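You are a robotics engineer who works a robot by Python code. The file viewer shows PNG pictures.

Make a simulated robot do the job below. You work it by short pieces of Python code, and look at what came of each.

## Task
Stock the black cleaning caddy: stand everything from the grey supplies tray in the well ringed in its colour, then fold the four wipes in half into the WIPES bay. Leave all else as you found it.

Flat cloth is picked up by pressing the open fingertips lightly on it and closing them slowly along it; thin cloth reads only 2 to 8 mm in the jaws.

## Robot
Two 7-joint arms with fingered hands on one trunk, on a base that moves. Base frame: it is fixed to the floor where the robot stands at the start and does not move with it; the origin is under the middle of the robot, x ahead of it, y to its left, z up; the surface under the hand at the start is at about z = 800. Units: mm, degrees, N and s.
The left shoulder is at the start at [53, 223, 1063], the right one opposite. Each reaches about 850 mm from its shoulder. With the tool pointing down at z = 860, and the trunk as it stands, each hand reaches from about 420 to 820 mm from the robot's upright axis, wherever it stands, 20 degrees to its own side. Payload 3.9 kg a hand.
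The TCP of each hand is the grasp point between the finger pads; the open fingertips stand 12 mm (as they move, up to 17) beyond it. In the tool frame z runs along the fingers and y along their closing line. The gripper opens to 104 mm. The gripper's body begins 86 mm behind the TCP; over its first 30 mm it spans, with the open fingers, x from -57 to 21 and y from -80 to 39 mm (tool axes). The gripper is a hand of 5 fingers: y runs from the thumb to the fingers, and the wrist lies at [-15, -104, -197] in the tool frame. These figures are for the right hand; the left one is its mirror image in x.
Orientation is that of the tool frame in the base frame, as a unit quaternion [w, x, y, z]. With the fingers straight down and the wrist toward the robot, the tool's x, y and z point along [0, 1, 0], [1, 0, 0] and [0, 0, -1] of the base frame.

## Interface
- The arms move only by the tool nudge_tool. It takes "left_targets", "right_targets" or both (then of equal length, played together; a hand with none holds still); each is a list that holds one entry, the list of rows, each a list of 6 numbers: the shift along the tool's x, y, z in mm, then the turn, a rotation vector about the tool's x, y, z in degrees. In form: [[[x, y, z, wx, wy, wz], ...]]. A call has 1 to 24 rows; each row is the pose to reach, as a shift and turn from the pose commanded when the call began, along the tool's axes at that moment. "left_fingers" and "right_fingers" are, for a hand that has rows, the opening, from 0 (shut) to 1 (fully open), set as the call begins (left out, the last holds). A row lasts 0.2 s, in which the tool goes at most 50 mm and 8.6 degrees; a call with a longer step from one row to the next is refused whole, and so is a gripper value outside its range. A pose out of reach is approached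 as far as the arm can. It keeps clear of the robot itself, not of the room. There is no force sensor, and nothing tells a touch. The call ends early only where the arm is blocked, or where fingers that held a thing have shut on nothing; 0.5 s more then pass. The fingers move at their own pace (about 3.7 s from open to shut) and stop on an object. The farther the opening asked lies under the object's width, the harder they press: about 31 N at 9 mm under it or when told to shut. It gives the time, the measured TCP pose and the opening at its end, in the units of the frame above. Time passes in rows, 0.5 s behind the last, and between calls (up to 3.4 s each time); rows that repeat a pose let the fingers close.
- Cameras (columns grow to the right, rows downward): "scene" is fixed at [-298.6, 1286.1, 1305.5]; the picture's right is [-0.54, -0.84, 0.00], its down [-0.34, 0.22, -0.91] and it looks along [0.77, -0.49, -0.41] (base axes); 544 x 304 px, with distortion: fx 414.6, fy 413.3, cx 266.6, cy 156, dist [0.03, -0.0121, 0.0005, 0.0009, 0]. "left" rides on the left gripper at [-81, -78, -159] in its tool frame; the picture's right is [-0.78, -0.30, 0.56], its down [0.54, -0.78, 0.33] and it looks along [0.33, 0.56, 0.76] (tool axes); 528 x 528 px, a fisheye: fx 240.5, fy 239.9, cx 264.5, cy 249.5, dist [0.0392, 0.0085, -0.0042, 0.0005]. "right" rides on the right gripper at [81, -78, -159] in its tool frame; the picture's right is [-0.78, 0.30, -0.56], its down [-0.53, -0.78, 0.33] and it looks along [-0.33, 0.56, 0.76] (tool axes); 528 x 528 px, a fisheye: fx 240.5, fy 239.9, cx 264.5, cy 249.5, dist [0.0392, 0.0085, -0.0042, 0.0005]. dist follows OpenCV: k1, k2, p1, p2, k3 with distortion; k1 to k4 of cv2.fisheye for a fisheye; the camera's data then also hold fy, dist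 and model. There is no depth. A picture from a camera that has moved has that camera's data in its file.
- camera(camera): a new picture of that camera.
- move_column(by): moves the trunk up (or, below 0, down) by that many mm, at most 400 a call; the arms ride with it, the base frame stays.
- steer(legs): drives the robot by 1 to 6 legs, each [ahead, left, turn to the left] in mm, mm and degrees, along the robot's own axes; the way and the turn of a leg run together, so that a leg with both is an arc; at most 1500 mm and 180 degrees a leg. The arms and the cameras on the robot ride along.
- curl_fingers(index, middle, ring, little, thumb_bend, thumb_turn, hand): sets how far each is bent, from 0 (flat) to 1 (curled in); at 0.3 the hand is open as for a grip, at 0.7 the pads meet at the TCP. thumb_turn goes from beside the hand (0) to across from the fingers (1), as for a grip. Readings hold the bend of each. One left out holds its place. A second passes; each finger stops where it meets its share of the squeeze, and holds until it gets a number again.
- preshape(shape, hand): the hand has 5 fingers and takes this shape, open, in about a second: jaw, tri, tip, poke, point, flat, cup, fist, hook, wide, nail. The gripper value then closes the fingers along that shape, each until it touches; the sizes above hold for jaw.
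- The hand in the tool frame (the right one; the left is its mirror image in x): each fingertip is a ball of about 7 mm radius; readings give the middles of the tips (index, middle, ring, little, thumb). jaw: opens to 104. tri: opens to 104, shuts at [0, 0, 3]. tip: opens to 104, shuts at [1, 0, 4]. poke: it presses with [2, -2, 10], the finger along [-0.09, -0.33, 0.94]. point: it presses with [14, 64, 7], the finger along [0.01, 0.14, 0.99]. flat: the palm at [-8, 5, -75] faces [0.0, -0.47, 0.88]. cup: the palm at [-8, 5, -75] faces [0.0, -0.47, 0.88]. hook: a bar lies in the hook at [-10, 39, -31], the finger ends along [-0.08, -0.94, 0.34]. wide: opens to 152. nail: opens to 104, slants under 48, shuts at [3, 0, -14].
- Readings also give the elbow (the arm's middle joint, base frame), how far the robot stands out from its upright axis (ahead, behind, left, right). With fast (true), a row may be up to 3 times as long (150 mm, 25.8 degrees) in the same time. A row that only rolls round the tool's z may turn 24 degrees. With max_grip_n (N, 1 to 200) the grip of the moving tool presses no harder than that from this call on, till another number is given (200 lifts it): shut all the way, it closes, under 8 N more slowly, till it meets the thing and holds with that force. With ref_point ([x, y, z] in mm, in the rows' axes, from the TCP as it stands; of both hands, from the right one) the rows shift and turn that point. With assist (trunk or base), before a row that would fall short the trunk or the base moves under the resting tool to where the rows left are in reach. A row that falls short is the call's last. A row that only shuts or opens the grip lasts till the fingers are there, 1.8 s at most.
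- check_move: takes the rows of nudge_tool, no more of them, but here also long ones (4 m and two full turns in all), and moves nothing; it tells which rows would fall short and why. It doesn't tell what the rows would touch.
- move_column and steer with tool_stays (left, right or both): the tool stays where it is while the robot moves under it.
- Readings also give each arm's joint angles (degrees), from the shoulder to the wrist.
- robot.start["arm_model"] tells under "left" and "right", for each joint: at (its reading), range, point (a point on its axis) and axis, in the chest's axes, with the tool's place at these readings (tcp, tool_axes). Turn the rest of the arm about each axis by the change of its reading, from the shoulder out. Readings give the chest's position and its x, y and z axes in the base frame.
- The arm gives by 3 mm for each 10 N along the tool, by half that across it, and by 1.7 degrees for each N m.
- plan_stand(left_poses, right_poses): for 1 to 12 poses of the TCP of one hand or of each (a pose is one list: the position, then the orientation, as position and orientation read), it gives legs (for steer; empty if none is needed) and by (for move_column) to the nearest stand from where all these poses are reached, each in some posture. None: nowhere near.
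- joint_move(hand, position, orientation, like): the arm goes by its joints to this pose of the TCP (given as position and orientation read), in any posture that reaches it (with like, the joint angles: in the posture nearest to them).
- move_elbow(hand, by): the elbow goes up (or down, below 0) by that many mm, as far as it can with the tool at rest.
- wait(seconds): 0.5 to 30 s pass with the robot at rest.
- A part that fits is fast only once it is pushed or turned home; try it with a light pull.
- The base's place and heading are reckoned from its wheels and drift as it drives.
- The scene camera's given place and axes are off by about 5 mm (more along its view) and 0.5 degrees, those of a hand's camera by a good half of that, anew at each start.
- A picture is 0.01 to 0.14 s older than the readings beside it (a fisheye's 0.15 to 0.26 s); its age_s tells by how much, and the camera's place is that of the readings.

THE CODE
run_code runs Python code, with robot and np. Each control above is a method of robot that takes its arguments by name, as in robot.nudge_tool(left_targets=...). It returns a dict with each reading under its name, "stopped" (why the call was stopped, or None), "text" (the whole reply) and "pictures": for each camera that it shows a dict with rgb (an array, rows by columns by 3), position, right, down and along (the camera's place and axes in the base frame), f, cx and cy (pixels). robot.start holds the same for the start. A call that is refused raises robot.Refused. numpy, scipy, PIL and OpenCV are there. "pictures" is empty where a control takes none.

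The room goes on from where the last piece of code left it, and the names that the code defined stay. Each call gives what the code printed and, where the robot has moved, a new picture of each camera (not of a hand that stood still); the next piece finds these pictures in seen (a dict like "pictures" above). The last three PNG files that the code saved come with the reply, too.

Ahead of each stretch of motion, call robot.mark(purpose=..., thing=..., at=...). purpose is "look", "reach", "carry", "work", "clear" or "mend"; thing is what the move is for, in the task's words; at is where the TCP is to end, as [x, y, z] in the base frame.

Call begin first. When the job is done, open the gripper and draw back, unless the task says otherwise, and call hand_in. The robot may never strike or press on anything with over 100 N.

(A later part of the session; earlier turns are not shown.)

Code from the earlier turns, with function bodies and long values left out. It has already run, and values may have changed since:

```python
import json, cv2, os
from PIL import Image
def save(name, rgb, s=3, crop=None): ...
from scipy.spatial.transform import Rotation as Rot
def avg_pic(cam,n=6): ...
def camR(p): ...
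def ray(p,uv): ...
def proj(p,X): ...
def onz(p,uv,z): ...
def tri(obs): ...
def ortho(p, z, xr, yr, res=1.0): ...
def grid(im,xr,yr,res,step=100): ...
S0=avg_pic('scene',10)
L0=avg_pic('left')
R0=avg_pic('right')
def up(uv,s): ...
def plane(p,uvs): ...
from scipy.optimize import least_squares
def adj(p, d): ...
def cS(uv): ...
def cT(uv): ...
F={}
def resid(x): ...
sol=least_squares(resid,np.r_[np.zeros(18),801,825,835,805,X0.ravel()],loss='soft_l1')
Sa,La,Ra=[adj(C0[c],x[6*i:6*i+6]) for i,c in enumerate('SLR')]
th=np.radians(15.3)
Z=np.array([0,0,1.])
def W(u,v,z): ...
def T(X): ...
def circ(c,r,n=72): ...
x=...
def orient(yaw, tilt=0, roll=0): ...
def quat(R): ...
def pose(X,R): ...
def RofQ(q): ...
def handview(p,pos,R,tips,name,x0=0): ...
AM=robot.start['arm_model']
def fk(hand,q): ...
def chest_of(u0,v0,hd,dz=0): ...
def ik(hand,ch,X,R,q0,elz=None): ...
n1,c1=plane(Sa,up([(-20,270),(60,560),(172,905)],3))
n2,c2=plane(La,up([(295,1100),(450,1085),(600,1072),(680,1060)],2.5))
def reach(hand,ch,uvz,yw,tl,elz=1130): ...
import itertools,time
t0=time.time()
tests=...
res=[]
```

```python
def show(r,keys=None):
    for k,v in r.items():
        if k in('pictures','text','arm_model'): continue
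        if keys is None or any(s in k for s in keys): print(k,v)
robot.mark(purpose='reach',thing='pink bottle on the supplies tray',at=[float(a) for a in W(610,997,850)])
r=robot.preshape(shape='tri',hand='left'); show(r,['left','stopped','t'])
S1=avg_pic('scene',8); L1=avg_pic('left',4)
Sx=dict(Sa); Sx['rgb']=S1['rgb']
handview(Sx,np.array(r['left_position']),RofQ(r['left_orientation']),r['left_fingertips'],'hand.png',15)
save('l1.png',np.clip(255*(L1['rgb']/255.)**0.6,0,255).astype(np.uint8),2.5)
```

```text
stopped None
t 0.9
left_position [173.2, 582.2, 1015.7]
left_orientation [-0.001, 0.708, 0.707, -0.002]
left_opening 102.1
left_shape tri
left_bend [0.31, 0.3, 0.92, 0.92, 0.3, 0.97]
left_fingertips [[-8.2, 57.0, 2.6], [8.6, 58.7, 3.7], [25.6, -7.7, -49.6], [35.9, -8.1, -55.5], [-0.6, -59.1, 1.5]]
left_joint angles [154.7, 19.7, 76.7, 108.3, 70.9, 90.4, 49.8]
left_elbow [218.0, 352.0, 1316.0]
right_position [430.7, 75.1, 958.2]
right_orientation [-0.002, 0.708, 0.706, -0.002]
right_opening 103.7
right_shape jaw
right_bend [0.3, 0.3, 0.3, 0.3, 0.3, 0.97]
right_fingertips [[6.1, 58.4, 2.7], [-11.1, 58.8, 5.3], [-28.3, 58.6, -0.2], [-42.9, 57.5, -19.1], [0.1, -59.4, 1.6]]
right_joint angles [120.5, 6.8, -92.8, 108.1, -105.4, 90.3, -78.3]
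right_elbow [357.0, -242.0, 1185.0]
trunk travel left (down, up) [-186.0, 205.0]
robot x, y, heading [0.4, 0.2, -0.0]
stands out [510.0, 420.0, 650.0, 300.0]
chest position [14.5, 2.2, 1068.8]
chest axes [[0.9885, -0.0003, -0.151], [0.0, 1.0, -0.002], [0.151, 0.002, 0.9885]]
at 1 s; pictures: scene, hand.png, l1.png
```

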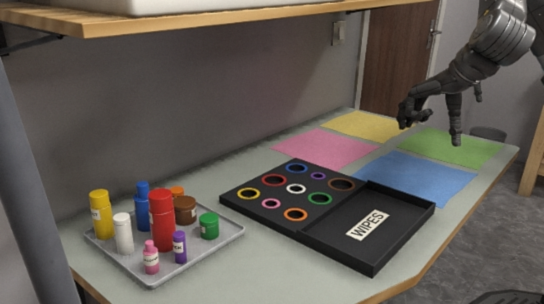

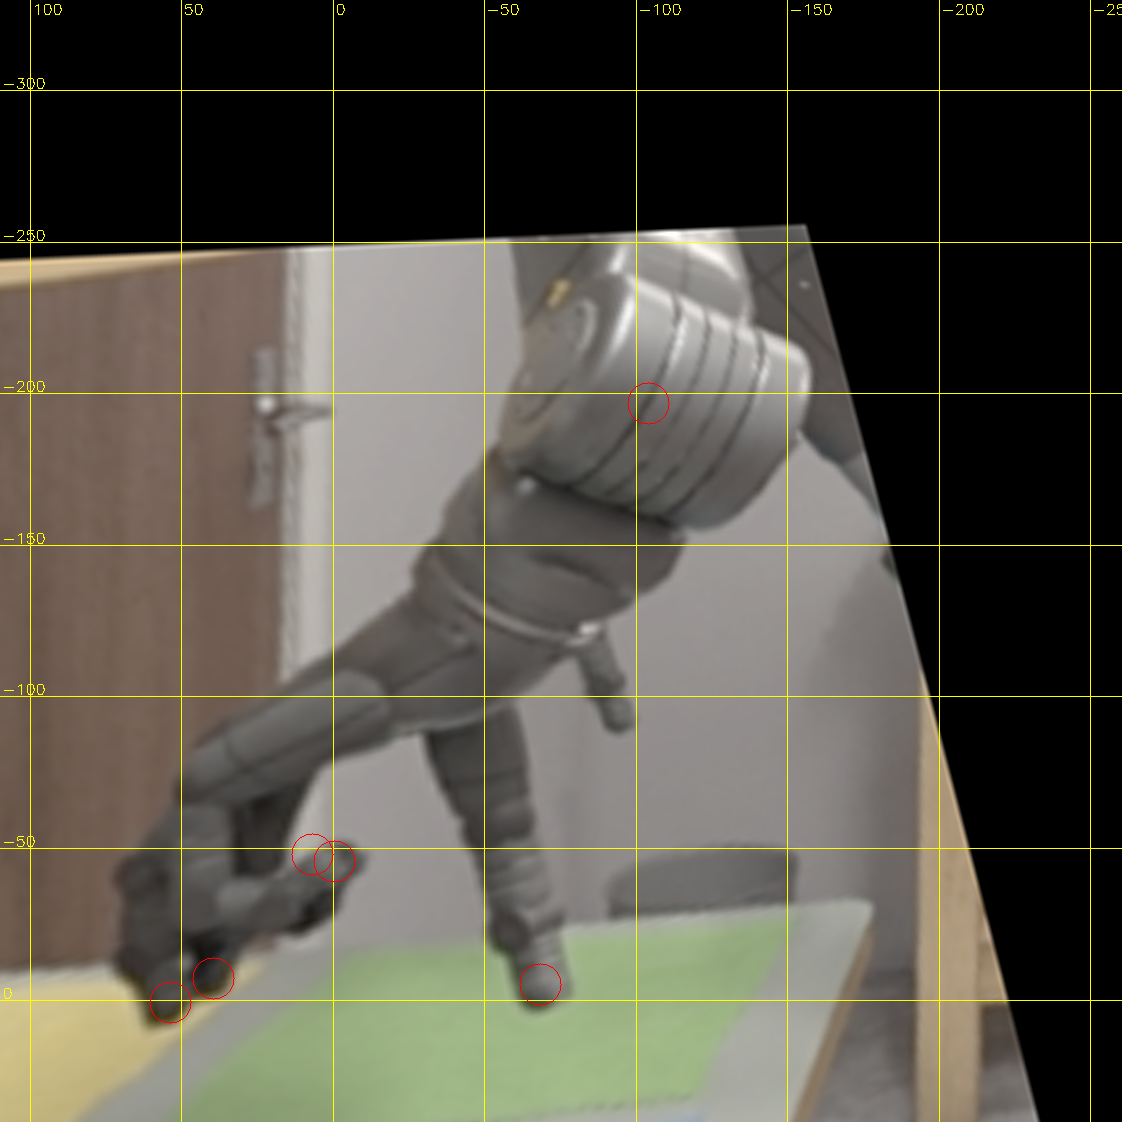

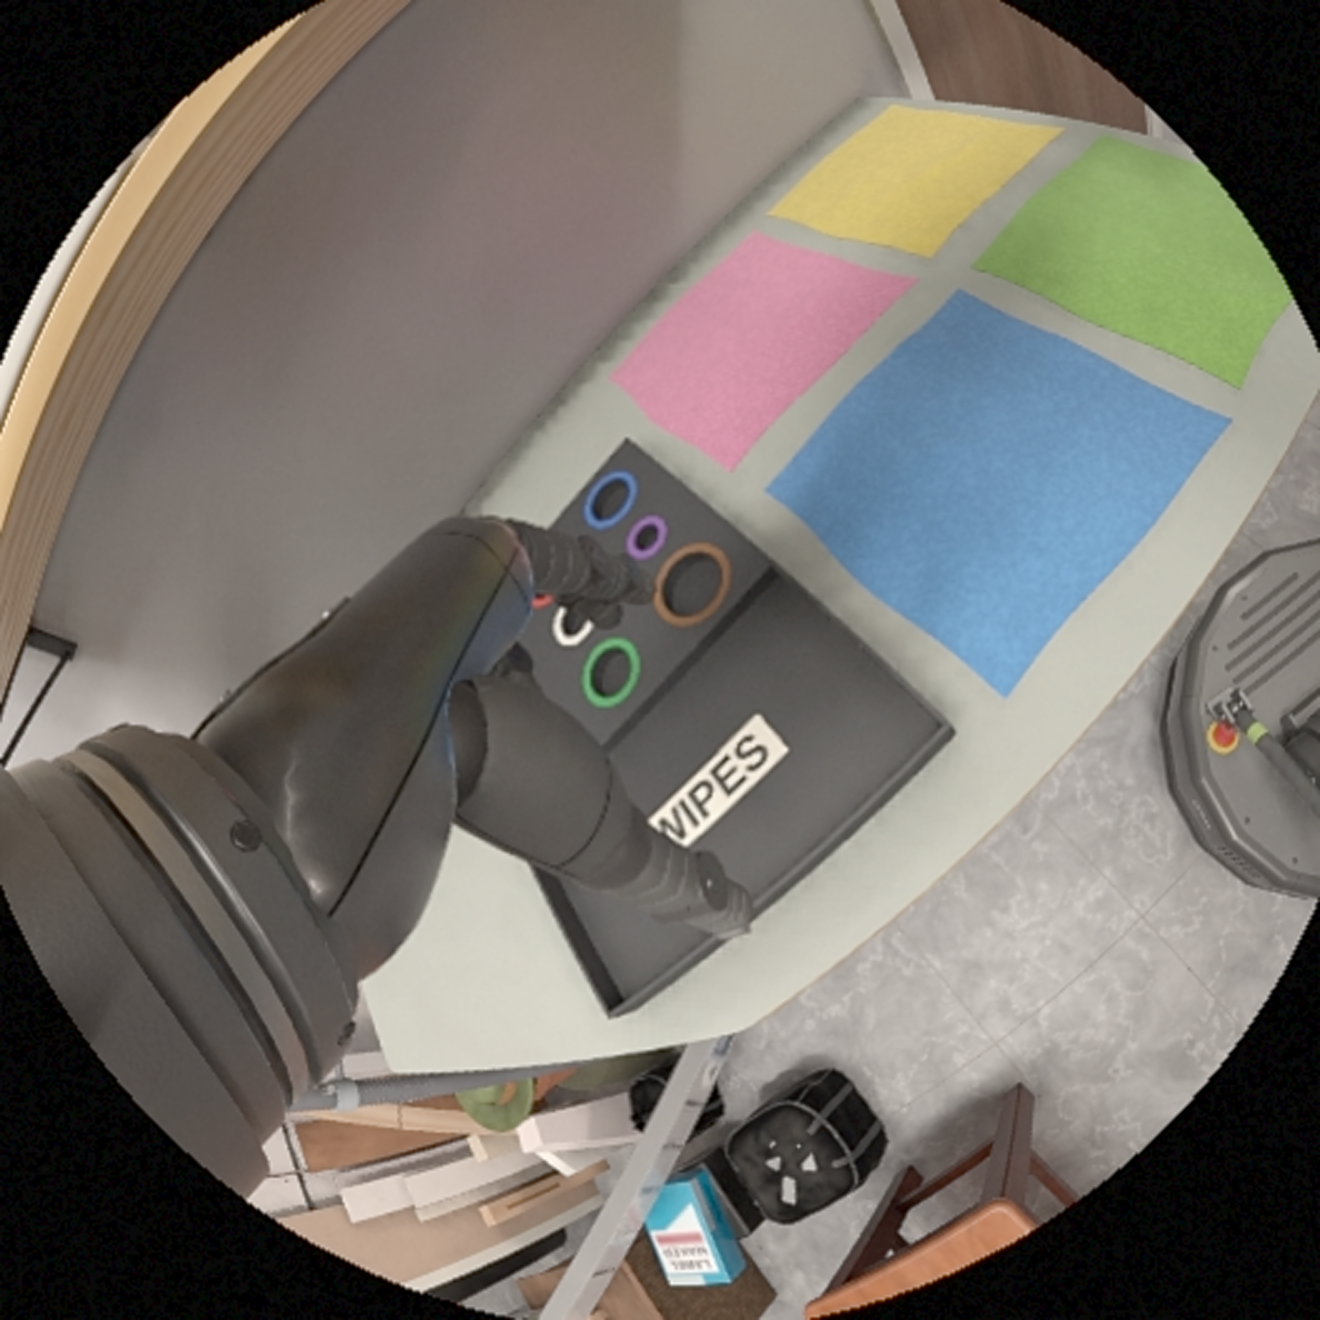

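```python
tests=[('yel',(777,997,895),15,8),('yelH',(777,997,930),15,8),('wht',(699,997,880),10,6),('ora',(765,822,845),20,0),('bro',(703,848,845),20,0),('gre',(618,851,845),10,0),('wblu',(658,504,900),-40,0),('wpur',(588,503,860),-50,0),('wbro',(518,502,845),-60,0),('wbroH',(530,520,900),-60,0),('wgre',(517,598,845),-40,0),('wora',(517,692,845),-20,0)]
res=[]
for u0 in (0,40,80):
  for v0 in (350,390,430):
    for hd in (-15.3,-22,-30):
      for dz in (0,80):
        ch=chest_of(u0,v0,hd,dz); e=[round(reach('left',ch,*t_[1:],elz=1130+dz*.5)[1]) for t_ in tests]; res.append((max(e),sum(e),(u0,v0,hd,dz),e))
for r in sorted(res)[:22]: print(r)
```

```text
(0, 0, (0, 430, -30, 0), [0, 0, 0, 0, 0, 0, 0, 0, 0, 0, 0, 0])
(0, 0, (0, 430, -30, 80), [0, 0, 0, 0, 0, 0, 0, 0, 0, 0, 0, 0])
(0, 0, (0, 430, -22, 0), [0, 0, 0, 0, 0, 0, 0, 0, 0, 0, 0, 0])
(0, 0, (40, 390, -30, 0), [0, 0, 0, 0, 0, 0, 0, 0, 0, 0, 0, 0])
(0, 0, (40, 390, -30, 80), [0, 0, 0, 0, 0, 0, 0, 0, 0, 0, 0, 0])
(0, 0, (40, 390, -22, 0), [0, 0, 0, 0, 0, 0, 0, 0, 0, 0, 0, 0])
(0, 0, (40, 390, -22, 80), [0, 0, 0, 0, 0, 0, 0, 0, 0, 0, 0, 0])
(0, 0, (40, 390, -15.3, 0), [0, 0, 0, 0, 0, 0, 0, 0, 0, 0, 0, 0])
(0, 0, (40, 430, -30, 0), [0, 0, 0, 0, 0, 0, 0, 0, 0, 0, 0, 0])
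(0, 0, (40, 430, -30, 80), [0, 0, 0, 0, 0, 0, 0, 0, 0, 0, 0, 0])
(0, 0, (40, 430, -22, 0), [0, 0, 0, 0, 0, 0, 0, 0, 0, 0, 0, 0])
(0, 0, (40, 430, -22, 80), [0, 0, 0, 0, 0, 0, 0, 0, 0, 0, 0, 0])
(0, 0, (80, 350, -30, 0), [0, 0, 0, 0, 0, 0, 0, 0, 0, 0, 0, 0])
(0, 0, (80, 350, -30, 80), [0, 0, 0, 0, 0, 0, 0, 0, 0, 0, 0, 0])
(0, 0, (80, 350, -22, 0), [0, 0, 0, 0, 0, 0, 0, 0, 0, 0, 0, 0])
(0, 0, (80, 350, -22, 80), [0, 0, 0, 0, 0, 0, 0, 0, 0, 0, 0, 0])
(0, 0, (80, 350, -15.3, 0), [0, 0, 0, 0, 0, 0, 0, 0, 0, 0, 0, 0])
(0, 0, (80, 350, -15.3, 80), [0, 0, 0, 0, 0, 0, 0, 0, 0, 0, 0, 0])
(0, 0, (80, 390, -30, 80), [0, 0, 0, 0, 0, 0, 0, 0, 0, 0, 0, 0])
(0, 0, (80, 390, -22, 0), [0, 0, 0, 0, 0, 0, 0, 0, 0, 0, 0, 0])
(0, 0, (80, 390, -22, 80), [0, 0, 0, 0, 0, 0, 0, 0, 0, 0, 0, 0])
(1, 1, (0, 430, -22, 80), [1, 0, 0, 0, 0, 0, 0, 0, 0, 0, 0, 0])
at 1 s; pictures: none, as the robot has not moved
```

```python
robot.mark(purpose='reach',thing='green jar on the supplies tray',at=[float(a) for a in W(618,851,845)])
r=robot.steer(legs=[[-88,398,-6.7]]); show(r)
last=r
S2=avg_pic('scene',6); L2=avg_pic('left',4); R2=avg_pic('right',4)
save('l2.png',L2['rgb'],2.5)
```

```text
stopped None
t 3.7
left_position [154.2, 972.4, 1017.4]
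left_orientation [-0.002, 0.74, 0.673, -0.001]
left_opening 102.1
left_shape tri
left_bend [0.31, 0.3, 0.95, 0.96, 0.3, 0.97]
left_fingertips [[-8.2, 57.0, 2.6], [8.6, 58.7, 3.7], [24.9, -7.5, -54.5], [36.1, -7.5, -60.9], [-0.2, -59.8, 2.6]]
left_joint angles [154.7, 19.5, 76.6, 108.5, 70.8, 90.5, 49.7]
left_elbow [178.0, 740.0, 1317.0]
right_position [363.9, 443.7, 958.4]
right_orientation [-0.003, 0.74, 0.673, -0.001]
right_opening 103.7
right_shape jaw
right_bend [0.3, 0.3, 0.3, 0.3, 0.3, 0.97]
right_fingertips [[6.1, 58.4, 2.7], [-11.1, 58.8, 5.3], [-28.3, 58.6, -0.2], [-42.9, 57.5, -19.1], [0.1, -59.4, 1.6]]
right_joint angles [120.6, 7.1, -92.7, 108.3, -105.5, 90.3, -78.2]
right_elbow [262.0, 136.0, 1185.0]
trunk travel left (down, up) [-186.0, 205.0]
robot x, y, heading [-71.7, 412.1, -5.4]
stands out [510.0, 420.0, 650.0, 300.0]
chest position [-56.9, 410.4, 1068.8]
chest axes [[0.9843, -0.091, -0.1512], [0.092, 0.9958, -0.0007], [0.1507, -0.0133, 0.9885]]
at 4 s; pictures: scene, right, left, l2.png
```

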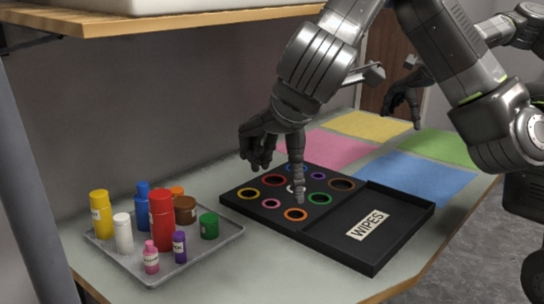

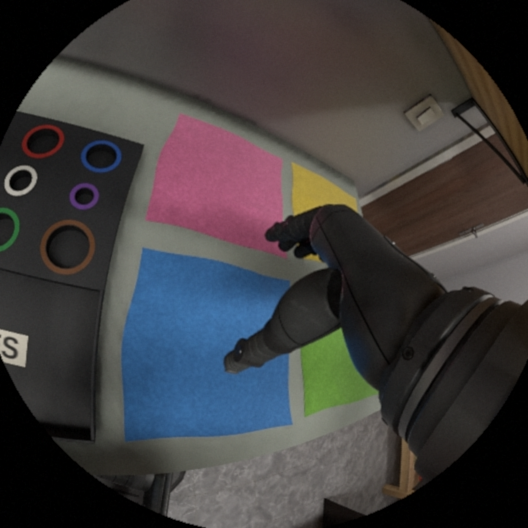

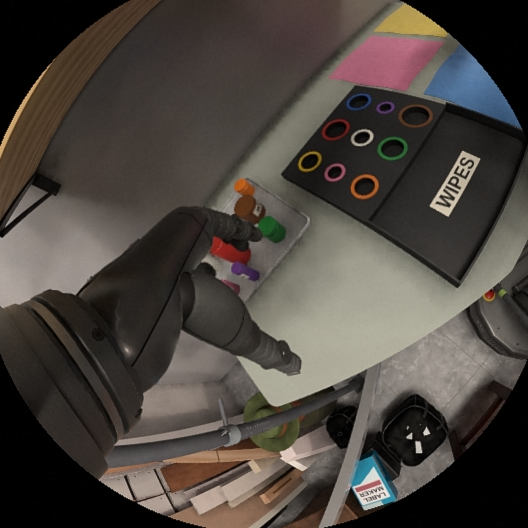

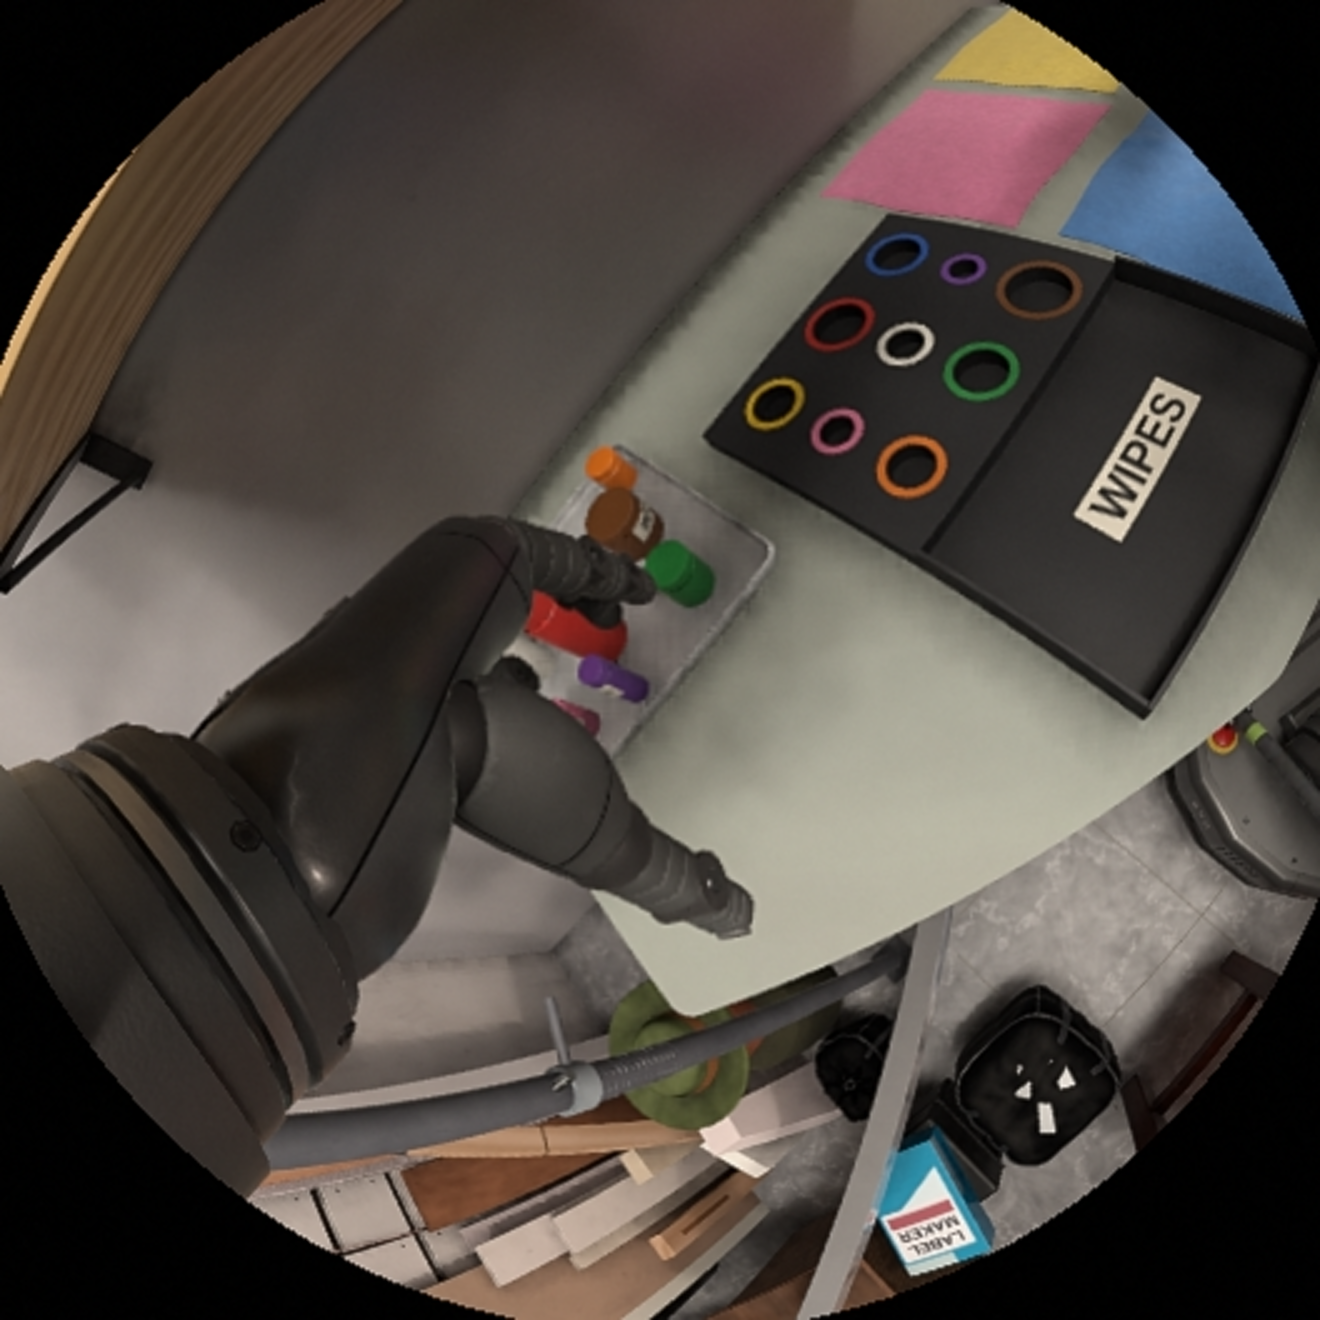

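```python
from scipy.ndimage import map_coordinates
def samp(rgb,uv,order=1):
    uv=np.asarray(uv); return np.stack([map_coordinates(rgb[...,c].astype(float),[uv[...,1],uv[...,0]],order=order,mode='nearest') for c in range(3)],-1)
RO={'blue':31.5,'purple':21,'brown':35.5,'red':34,'white':26,'green':30.5,'yellow':29,'pink':23.5,'orange':28}
WELL={n:W(u,v,823) for n,(u,v) in dict(blue=(659,503),purple=(588,502),brown=(518,501),red=(658,597),white=(588,596),green=(517,597),yellow=(657,692),pink=(586,691),orange=(516,691)).items()}
def ring_fit(p,c,ro,search=8,ret=False):
    # centre of the ring's bright band, on the plane z=c[2]
    c=np.array(c,float); a=np.linspace(0,2*np.pi,48,endpoint=False); e=np.c_[np.cos(a),np.sin(a),0*a]; rm=ro-3.5
    def val(X): return samp(p['rgb'],proj(p,X.reshape(-1,3))).max(-1).reshape(X.shape[:-1])
    best=None
    if search:
        g=np.arange(-search,search+.1,1.5); D=np.array([[x,y,0] for x in g for y in g])
        X=c+D[:,None]+rm*e[None]; sc=np.minimum(val(X),160).mean(1)-np.minimum(val(c+D[:,None]+(rm-8)*e[None]),160).mean(1)
        c=c+D[sc.argmax()]
    for itn in range(4):
        rs=np.arange(rm-8,rm+8.1,.5); v=val(c+e[:,None]*rs[None,:,None])
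        pk=v.max(1); lo=np.maximum(v[:,0],v[:,-1]); ok=(pk-lo>0.55*np.percentile(pk-lo,75))&(pk-lo>15)
        w=np.clip(v-(lo+0.35*(pk-lo))[:,None],0,None); rr=(w*rs).sum(1)/np.maximum(w.sum(1),1e-6)
        if ok.sum()<14: return None
        A=np.c_[e[ok,:2],np.ones(ok.sum())]; s=least_squares(lambda x:A@x-rr[ok],[0,0,rm],loss='soft_l1',f_scale=.4).x
        c[:2]+=s[:2]; rm=s[2]
    return (proj(p,c)[0],c,rm,int(ok.sum()),float(np.std(A@s-rr[ok])))
xs0=x.copy() if len(x)>20 else sol.x.copy()
xs0=sol.x.copy()
views={'S0':(S0,'S',0),'L0':(L0,'L',0),'L1':(L1,'L',0),'R0':(R0,'R',0),'L2':(L2,'L',1),'R2':(R2,'R',1)}
OBS=[]
for vn,rs_ in {'S0':list(RO),'L1':['blue','purple','brown','green'],'L2':list(RO),'R2':['red','blue','white','purple','brown']}.items():
    p,c,stn=views[vn]; i='SLR'.index(c); pa=adj(p,xs0[6*i:6*i+6])
    for n in rs_:
        f=ring_fit(pa,WELL[n],RO[n],search=12)
        if f is None: print(vn,n,'none'); continue
        print(vn,n,T(f[1])[:2].round(1),round(f[2],1),f[3],round(f[4],2)); OBS.append((vn,'r'+n,f[0],0.2))
save('r2.png',R2['rgb'],2.5)
```

```text
S0 blue [657.4 505.4] 26.4 26 0.48
S0 purple [586.6 505. ] 16.2 38 0.43
S0 brown [516.4 504.2] 31.1 41 0.34
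S0 red [656.3 600. ] 28.4 30 0.34
S0 white [585.7 599.3] 19.9 41 0.25
S0 green [515.2 598.6] 25.0 44 0.28
S0 yellow [655.5 694.7] 23.4 40 0.24
S0 pink [584.6 694. ] 17.9 48 0.29
S0 orange [513.9 693.2] 21.9 48 0.16
L1 blue [658.3 506.6] 26.4 48 0.19
L1 purple [588.4 505.7] 16.4 48 0.16
L1 brown [518.3 504.7] 30.9 48 0.23
L1 green [517.1 599.6] 24.9 48 0.17
L2 blue [656.8 518.1] 26.3 48 0.16
L2 purple [586.7 517.1] 16.3 48 0.16
L2 brown [516.7 516.1] 30.9 48 0.14
L2 red [655.7 613. ] 28.4 48 0.17
L2 white [585.6 611.9] 19.8 48 0.14
L2 green [515.5 610.9] 24.9 48 0.12
L2 yellow [654.6 707.9] 23.3 48 0.18
L2 pink [584.5 706.8] 17.8 48 0.11
L2 orange [514.3 705.7] 21.9 48 0.09
R2 red [654.4 611.1] 28.4 48 0.09
R2 blue [655.6 516.1] 26.3 48 0.09
R2 white [584.4 609.9] 19.9 48 0.1
R2 purple [585.6 515. ] 16.4 48 0.04
R2 brown [515.7 513.8] 30.8 48 0.06
at 4 s; pictures: r2.png
```

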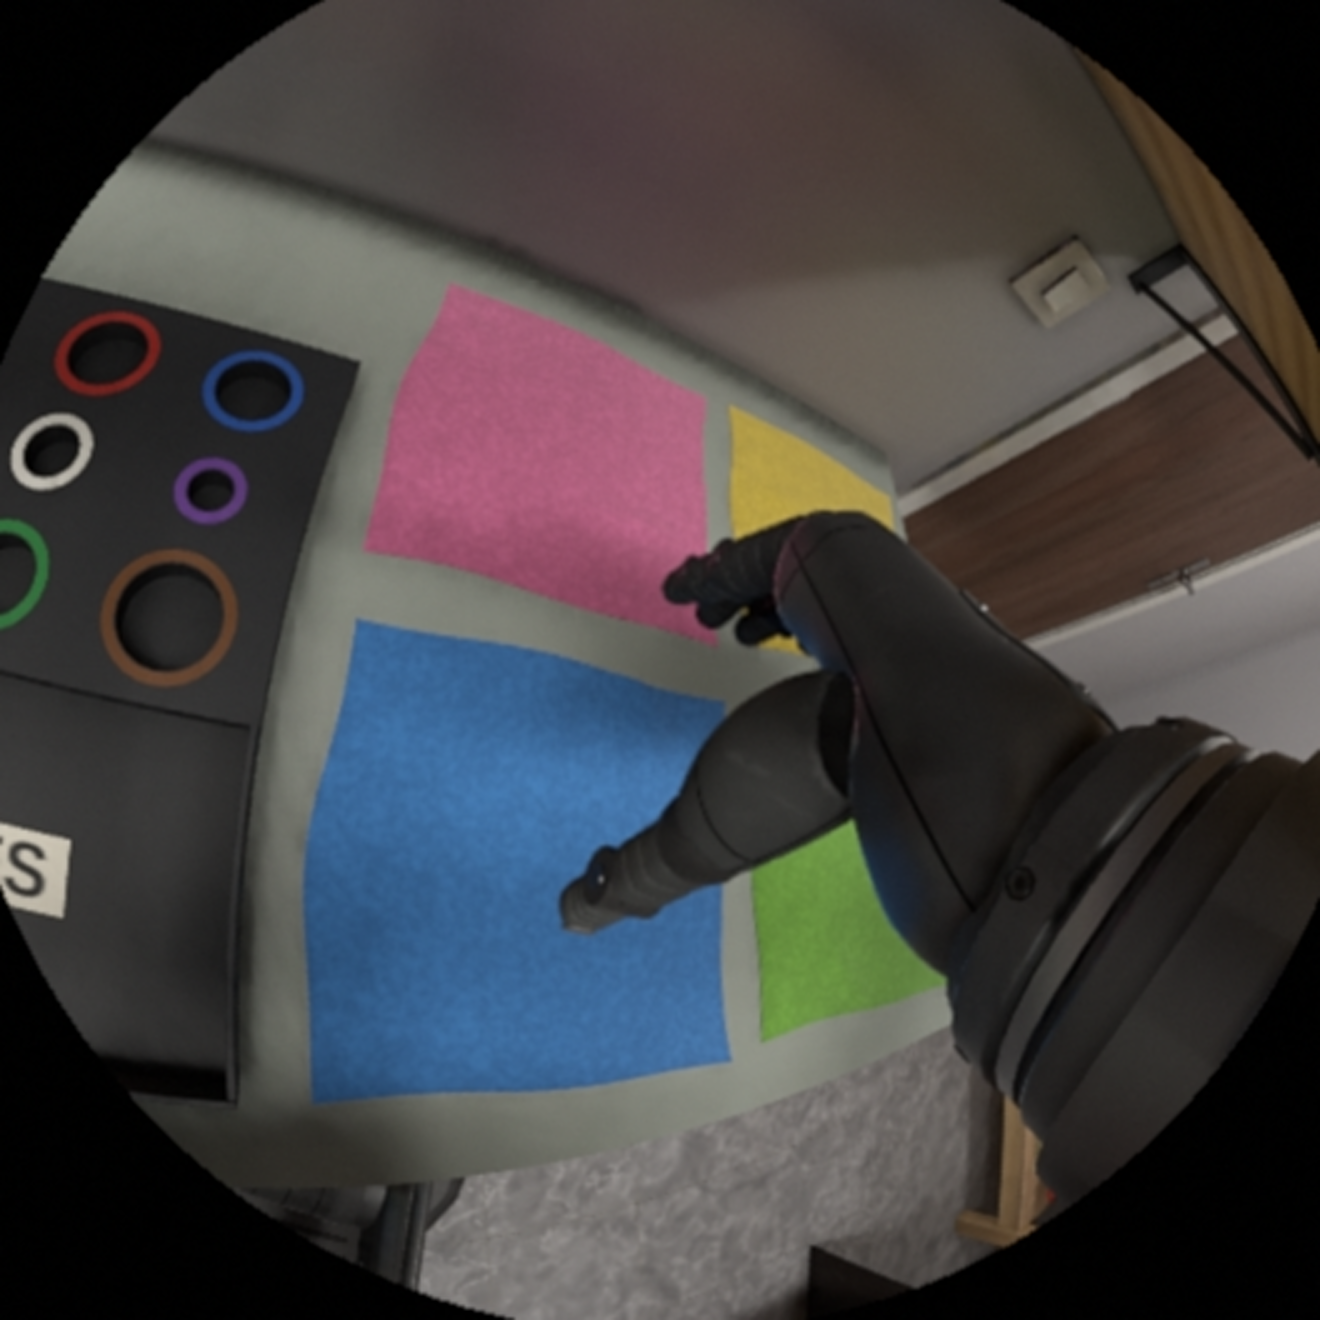

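```python
# hand-picked corners
for n,(k,d) in F.items():
    if n[0]=='r' : continue
    for c,uv in d.items(): OBS.append((c+'0',n,uv,0.6))
for n,uv in {'pink fl':(451,283),'pink nl':(365,550),'blue fl':(356,618),'blue nl':(313,1104),'blue nr':(731,1061),'green nl':(762,1043),'yellow fl':(730,404),'cfr':(361,362),'bnr':(238,1103),'lab1':(71,839),'lab2':(64,918),'pink nr':(717,648)}.items(): OBS.append(('R2',n,up(uv,2.5),0.6))
for n,uv in {'pink fl':(822,195),'pink fr':(930,88),'pink nr':(1115,101),'yellow fl':(933,78),'lab1':(1157,376),'lab2':(1202,394),'bnl':(1146,712),'cfr':(888,213)}.items(): OBS.append(('L2',n,up(uv,2.5),0.6))
OBS+= [('L0','pink nl',up((733,472),2.5),.6),('L0','blue fl',up((765,490),2.5),.6)]
def zclass(n): return 'r' if n[0]=='r' or n=='cfr' else 'b' if n in('bnr','bnl','bfr') else 'f' if n[:3]=='lab' else 't'
def shiftcam(p,o):
    # planar correction of a stand's odometry: x,y (mm), yaw (deg) about (200,600)
    R=Rot.from_euler('z',o[2],degrees=True).as_matrix(); c=np.array([200,600,0.]); q=dict(p)
    q['position']=c+R@(p['position']-c)+[o[0],o[1],0]
    for k in('right','down','along'): q[k]=R@p[k]
    return q
CAL={'S':xs0[:6].copy(),'L':xs0[6:12].copy(),'R':xs0[12:18].copy(),'odo':{0:np.array([-4,11,0.])},'dv':{},'z':dict(t=800.5,r=823,b=830,f=805),'P':{}}
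def calcam(vn,C=None):
    C=C or CAL; p,c,stn=views[vn]; q=adj(p,C[c]+C['dv'].get(vn,0))
    return shiftcam(q,C['odo'][stn]) if stn in C['odo'] else q
def bundle(verbose=True):
    pn=sorted({o[1] for o in OBS}); vs=sorted({o[0] for o in OBS if o[0][0]!='S'}); sts=sorted(CAL['odo'])
    for n in pn:
        if n not in CAL['P']:
            o=[o for o in OBS if o[1]==n][0]; CAL['P'][n]=onz(calcam(o[0]),o[2],CAL['z'][zclass(n)])[0,:2]
    byv={v:[o for o in OBS if o[0]==v] for v in {o[0] for o in OBS}}
    def unpack(x):
        C={'S':x[:6],'L':x[6:12],'R':x[12:18],'z':dict(zip('trbf',x[18:22]))}; i=22
        C['odo']={s:x[i+3*j:i+3*j+3] for j,s in enumerate(sts)}; i+=3*len(sts)
        C['dv']={v:x[i+6*j:i+6*j+6] for j,v in enumerate(vs)}; i+=6*len(vs)
        C['P']=dict(zip(pn,x[i:].reshape(-1,2))); return C
    def res(x):
        C=unpack(x); r=[]
        for v,os_ in byv.items():
            X=np.array([[*C['P'][o[1]],C['z'][zclass(o[1])]] for o in os_])
            r.append(((proj(calcam(v,C),X)-np.array([o[2] for o in os_]))/np.array([o[3] for o in os_])[:,None]).ravel())
        r+=[x[:6]/[4,4,8,.4,.4,.4],x[6:12]/([2.2]*3+[.25]*3),x[12:18]/([2.2]*3+[.25]*3),[(x[18]-801)/3]]
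        r+=[C['dv'][v]/([.5]*3+[.07]*3) for v in vs]
        r+=[C['odo'][s]/[30,30,3] for s in sts]
        return np.concatenate(r)
    x0=np.concatenate([CAL['S'],CAL['L'],CAL['R'],[CAL['z'][k] for k in 'trbf']]+[CAL['odo'][s] for s in sts]+[CAL['dv'].get(v,np.zeros(6)) for v in vs]+[CAL['P'][n] for n in pn])
    s=least_squares(res,x0,loss='soft_l1',x_scale='jac'); CAL.update(unpack(s.x))
    sd=np.sqrt(np.diag(np.linalg.inv(s.jac.T@s.jac)))
    if verbose:
        for k in 'SLR': print(k,CAL[k].round(2))
        print('sd L',sd[6:12].round(2),'z',{k:round(v,1) for k,v in CAL['z'].items()},sd[18:22].round(1),'odo',CAL['odo'],'rms',np.sqrt(np.mean(s.fun**2)).round(2))
    for n in RO: WELL[n]=np.array([*CAL['P']['r'+n],CAL['z']['r']])
bundle()
for n in RO: print(n,T(WELL[n]).round(1))
```

```text
S [ 0.84  0.36 -5.76 -0.09  0.65 -0.32]
L [ 0.89 -0.38  0.45 -0.31 -0.03 -0.16]
R [-0.02 -0.84 -0.89 -0.28  0.25  0.17]
sd L [1.76 1.73 1.69 0.16 0.14 0.16] z {'t': np.float64(800.5), 'r': np.float64(821.7), 'b': np.float64(824.3), 'f': np.float64(806.4)} [2.  1.9 2.3 2.1] odo {0: array([-3.69747621, 10.22888147, -0.06956596])} rms 0.66
blue [657.3 516.1 821.7]
purple [587.  515.1 821.7]
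brown [516.7 514.1 821.7]
red [656.1 611.4 821.7]
white [585.7 610.4 821.7]
green [515.5 609.2 821.7]
yellow [655.1 706.4 821.7]
pink [584.6 705.3 821.7]
orange [514.1 704.3 821.7]
at 4 s; pictures: none, as the robot has not moved
```

```python
save('l2t.png',L2['rgb'],10,(195,165,325,305))
```

```text
at 4 s; pictures: l2t.png
```

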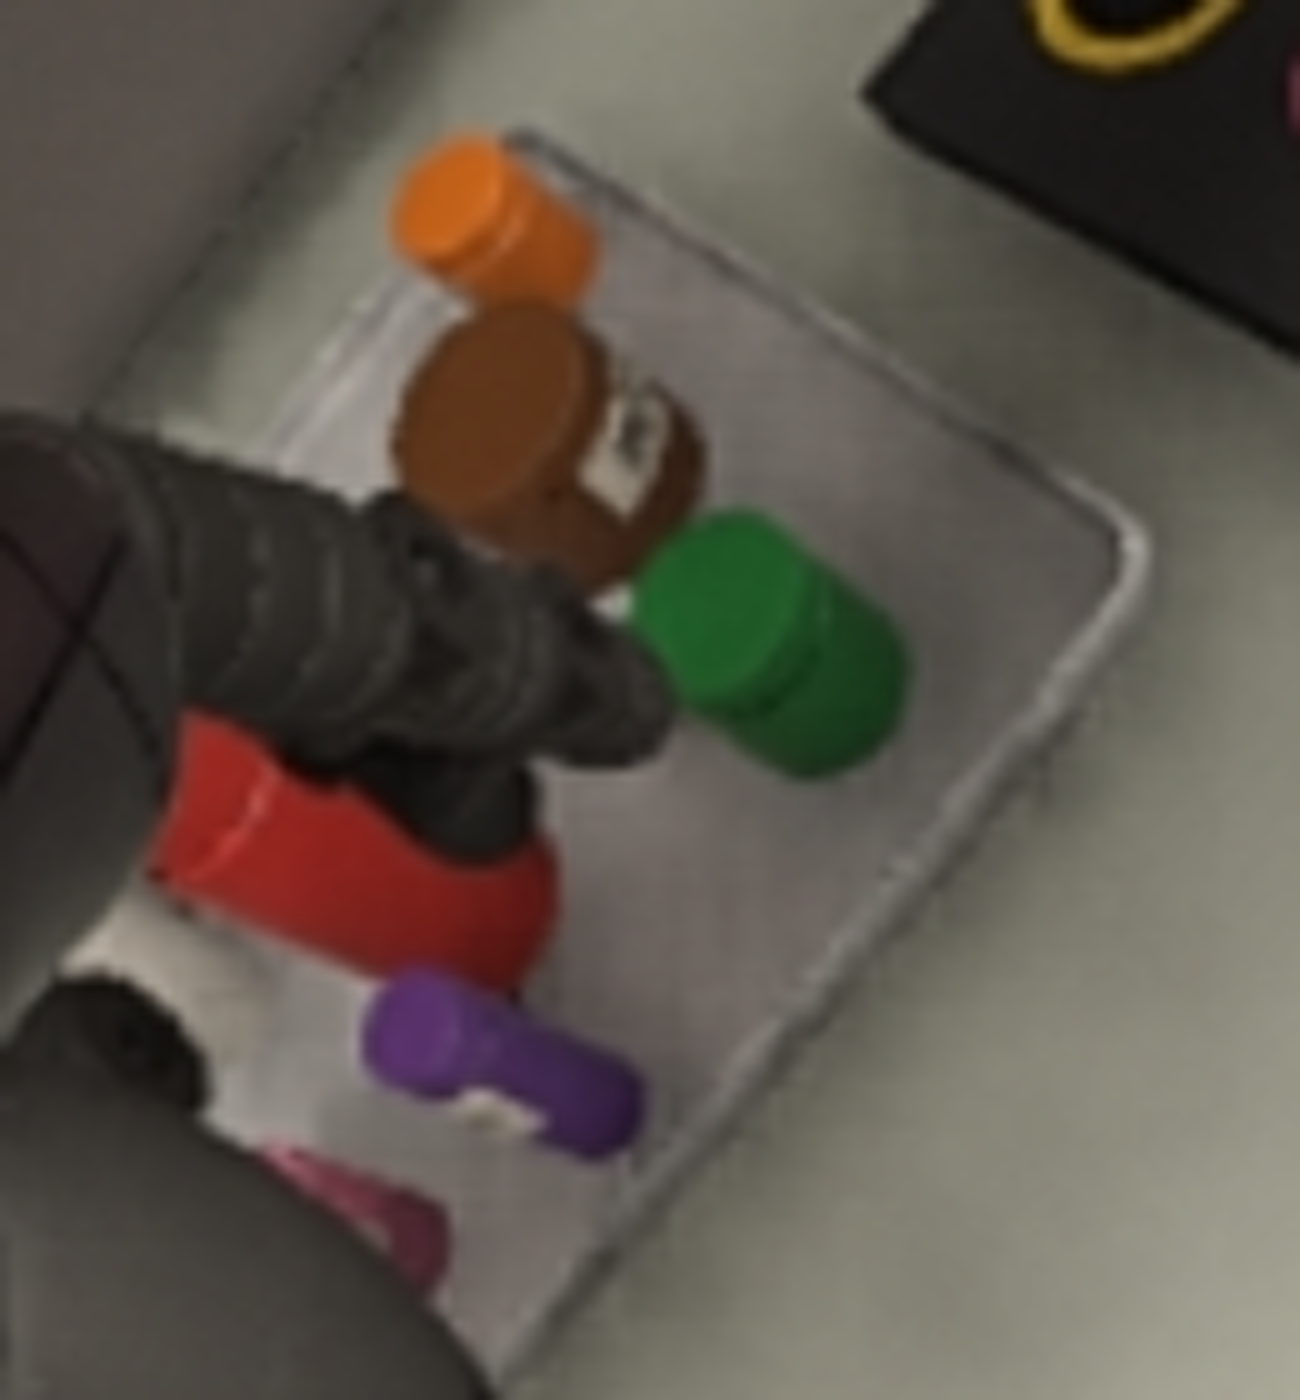

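```python
from scipy.spatial import ConvexHull
HUE={'green':(135,35),'brown':(22,12),'orange':(26,10),'red':(2,10),'purple':(272,22),'pink':(332,16),'blue':(219,18),'yellow':(48,10),'white':None}
def iscol(n,c):
    c=np.clip(c,0,255).astype(np.float32).reshape(-1,1,3)/255; h=cv2.cvtColor(c,cv2.COLOR_RGB2HSV)[:,0]
    if n=='white': return (h[:,1]<.25)&(h[:,2]>.5)
    d=np.abs((h[:,0]-HUE[n][0]+180)%360-180); ok=(d<HUE[n][1])&(h[:,1]>(.3 if n=='pink' else .42))&(h[:,2]>.12)
    if n=='brown': ok&=h[:,2]<.55
    if n=='orange': ok&=h[:,1]>.68
    return ok
def cylpts(b,ax,r,h,n=40):
    ax=ax/np.linalg.norm(ax); e1=np.cross(ax,[0,1,0]); e1/=np.linalg.norm(e1); e2=np.cross(ax,e1); a=np.linspace(0,2*np.pi,n,endpoint=False)
    return b+h*ax+r*(np.cos(a)[:,None]*e1+np.sin(a)[:,None]*e2)
def hulls(p,b,ax,prof):
    out=[]
    for r,h0,h1 in prof:
        uv=proj(p,np.vstack([cylpts(b,ax,r,h) for h in (h0,(h0+h1)/2,h1)])); H=ConvexHull(uv); out.append((uv[H.vertices],H.equations))
    return out
def sdist(hs,pts): return np.min([(pts@e[:,:2].T+e[:,2]).max(1) for v,e in hs],0)
def edges(p,n,hs,rng=3.0,mask=None):
    P=[];N=[]
    for v,e in hs:
        w=np.roll(v,-1,0); L=np.linalg.norm(w-v,axis=1); cs=np.r_[0,np.cumsum(L)]
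        for s in np.arange(0,cs[-1],1.0):
            i=np.searchsorted(cs,s,'right')-1; d=(w[i]-v[i])/L[i]; P.append(v[i]+d*(s-cs[i])); N.append([d[1],-d[0]])
    P=np.array(P);N=np.array(N); k=sdist(hs,P)>-0.05; P=P[k];N=N[k]
    ts=np.arange(-rng-1.5,rng+1.51,.25); C=samp(p['rgb'],P[:,None]+N[:,None]*ts[None,:,None]); out=[]
    for Pi,Ni,c in zip(P,N,C):
        g=np.linalg.norm(c[4:]-c[:-4],axis=1); tg=ts[2:-2]
        ins=iscol(n,c); cand=[j for j in range(4,len(g)-4) if g[j]>=g[j-1] and g[j]>g[j+1] and g[j]>10 and ins[max(j+2-7,0)] and (n=='white' or not ins[min(j+2+7,len(c)-1)])]
        if not cand: continue
        j=min(cand,key=lambda j:abs(tg[j])-g[j]/40); a=c[max(j+2-7,0)]; o=c[min(j+2+7,len(c)-1)]
        if o.max()<62 and np.ptp(o)<16 and mask=='dark': continue
        f=(c-a)@(o-a)/((o-a)@(o-a)); seg=slice(max(j+2-7,0),min(j+2+8,len(c)))
        t=ts[seg][-1]-np.trapezoid(np.clip(f[seg],0,1),ts[seg]); out.append(Pi+Ni*t)
    return np.array(out).reshape(-1,2)
ZT=803.
# x, y, body radius, body height, cap radius, full height
IT={'green':[618,862,19.2,32,19.2,42],'brown':[703,859,25,34,25,44],'orange':[768,832,16,32,16,42],'pink':[610,1008,12.5,45,7,62],'purple':[594,955,11,50,11,60],'red':[653,948,22.3,85,21,120],'white':[699,1008,15,67,15,77],'blue':[739,933,20,75,11.5,105],'yellow':[777,1008,18,70,17.5,99]}
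def prof_of(v): return [(v[2],0,v[3]),(v[4],v[3],v[5])]
def fit_item(n,cams,free=(0,1,2,3,4,5),rng=(4,2.5,2),sig=(8,8,1.5,4,1.5,6)):
    v0=np.array(IT[n],float); v=v0.copy(); free=list(free)
    for rg in rng:
        E=[edges(p,n,hulls(p,W(v[0],v[1],ZT),Z,prof_of(v)),rg,'dark' if p['model']=='fisheye' else None) for p in cams]
        def f(x):
            w=v.copy(); w[free]=x
            return np.concatenate([sdist(hulls(p,W(w[0],w[1],ZT),Z,prof_of(w)),e)/.4 for p,e in zip(cams,E) if len(e)]+[2*((w-v0)/sig)[free]])
        s=least_squares(f,v[free],loss='cauchy',diff_step=1e-4); v[free]=s.x
    IT[n]=v; return v,[len(e) for e in E],E
def overlay(p,name,crop,s,polys=(),pts=(),gamma=1.0):
    x0,y0,x1,y1=crop; im=cv2.resize(np.ascontiguousarray(np.clip(255*(p['rgb'][y0:y1,x0:x1]/255.)**gamma,0,255).astype(np.uint8)),None,fx=s,fy=s,interpolation=cv2.INTER_CUBIC)
    g=lambda q:(((np.asarray(q)-[x0,y0]+.5)*s-.5)*16).astype(np.int32)
    for q in polys: cv2.polylines(im,[g(q)],True,(0,255,255),1,cv2.LINE_AA,4)
    for q in pts:
        for a in g(q): cv2.circle(im,tuple(int(t) for t in a),24,(255,0,255),-1,cv2.LINE_AA,4)
    if name: Image.fromarray(im).save(name)
    return im
cS_=calcam('S0'); cL_=calcam('L2'); ES=[];EL=[]
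for n in IT:
    cams=[cS_,cL_] if n in('green','brown','orange','purple','red','pink') else [cS_]
    v,c,E=fit_item(n,cams); print(n,v.round(1),c); ES.append(E[0]); EL+=E[1:]
pl=lambda p:[h[0] for n in IT for h in hulls(p,W(*IT[n][:2],ZT),Z,prof_of(IT[n]))]
overlay(cS_,'fs.png',(80,172,230,285),10,pl(cS_),ES); overlay(cL_,'fl.png',(195,165,325,305),9,pl(cL_),EL);
```

```text
green [613.5 867.1  19.   31.   19.4  43.6] [71, 70]
brown [696.2 864.7  22.1  35.5  24.4  49.5] [79, 56]
orange [763.6 832.3  13.   29.   14.4  41.3] [42, 45]
pink [ 606.8 1011.5   12.2   45.7    7.5   62.9] [68, 11]
purple [589.8 959.4  10.5  49.4  11.1  61.9] [55, 59]
red [650.  951.4  22.2  86.   21.5 121. ] [135, 52]
white [ 699.2 1009.3   15.5   67.9   14.9   76.3] [86]
blue [737.7 934.   21.3  74.9  11.6 104.1] [83]
yellow [ 775.5 1010.1   18.5   71.1   17.8   98.6] [117]
at 4 s; pictures: fs.png, fl.png
```

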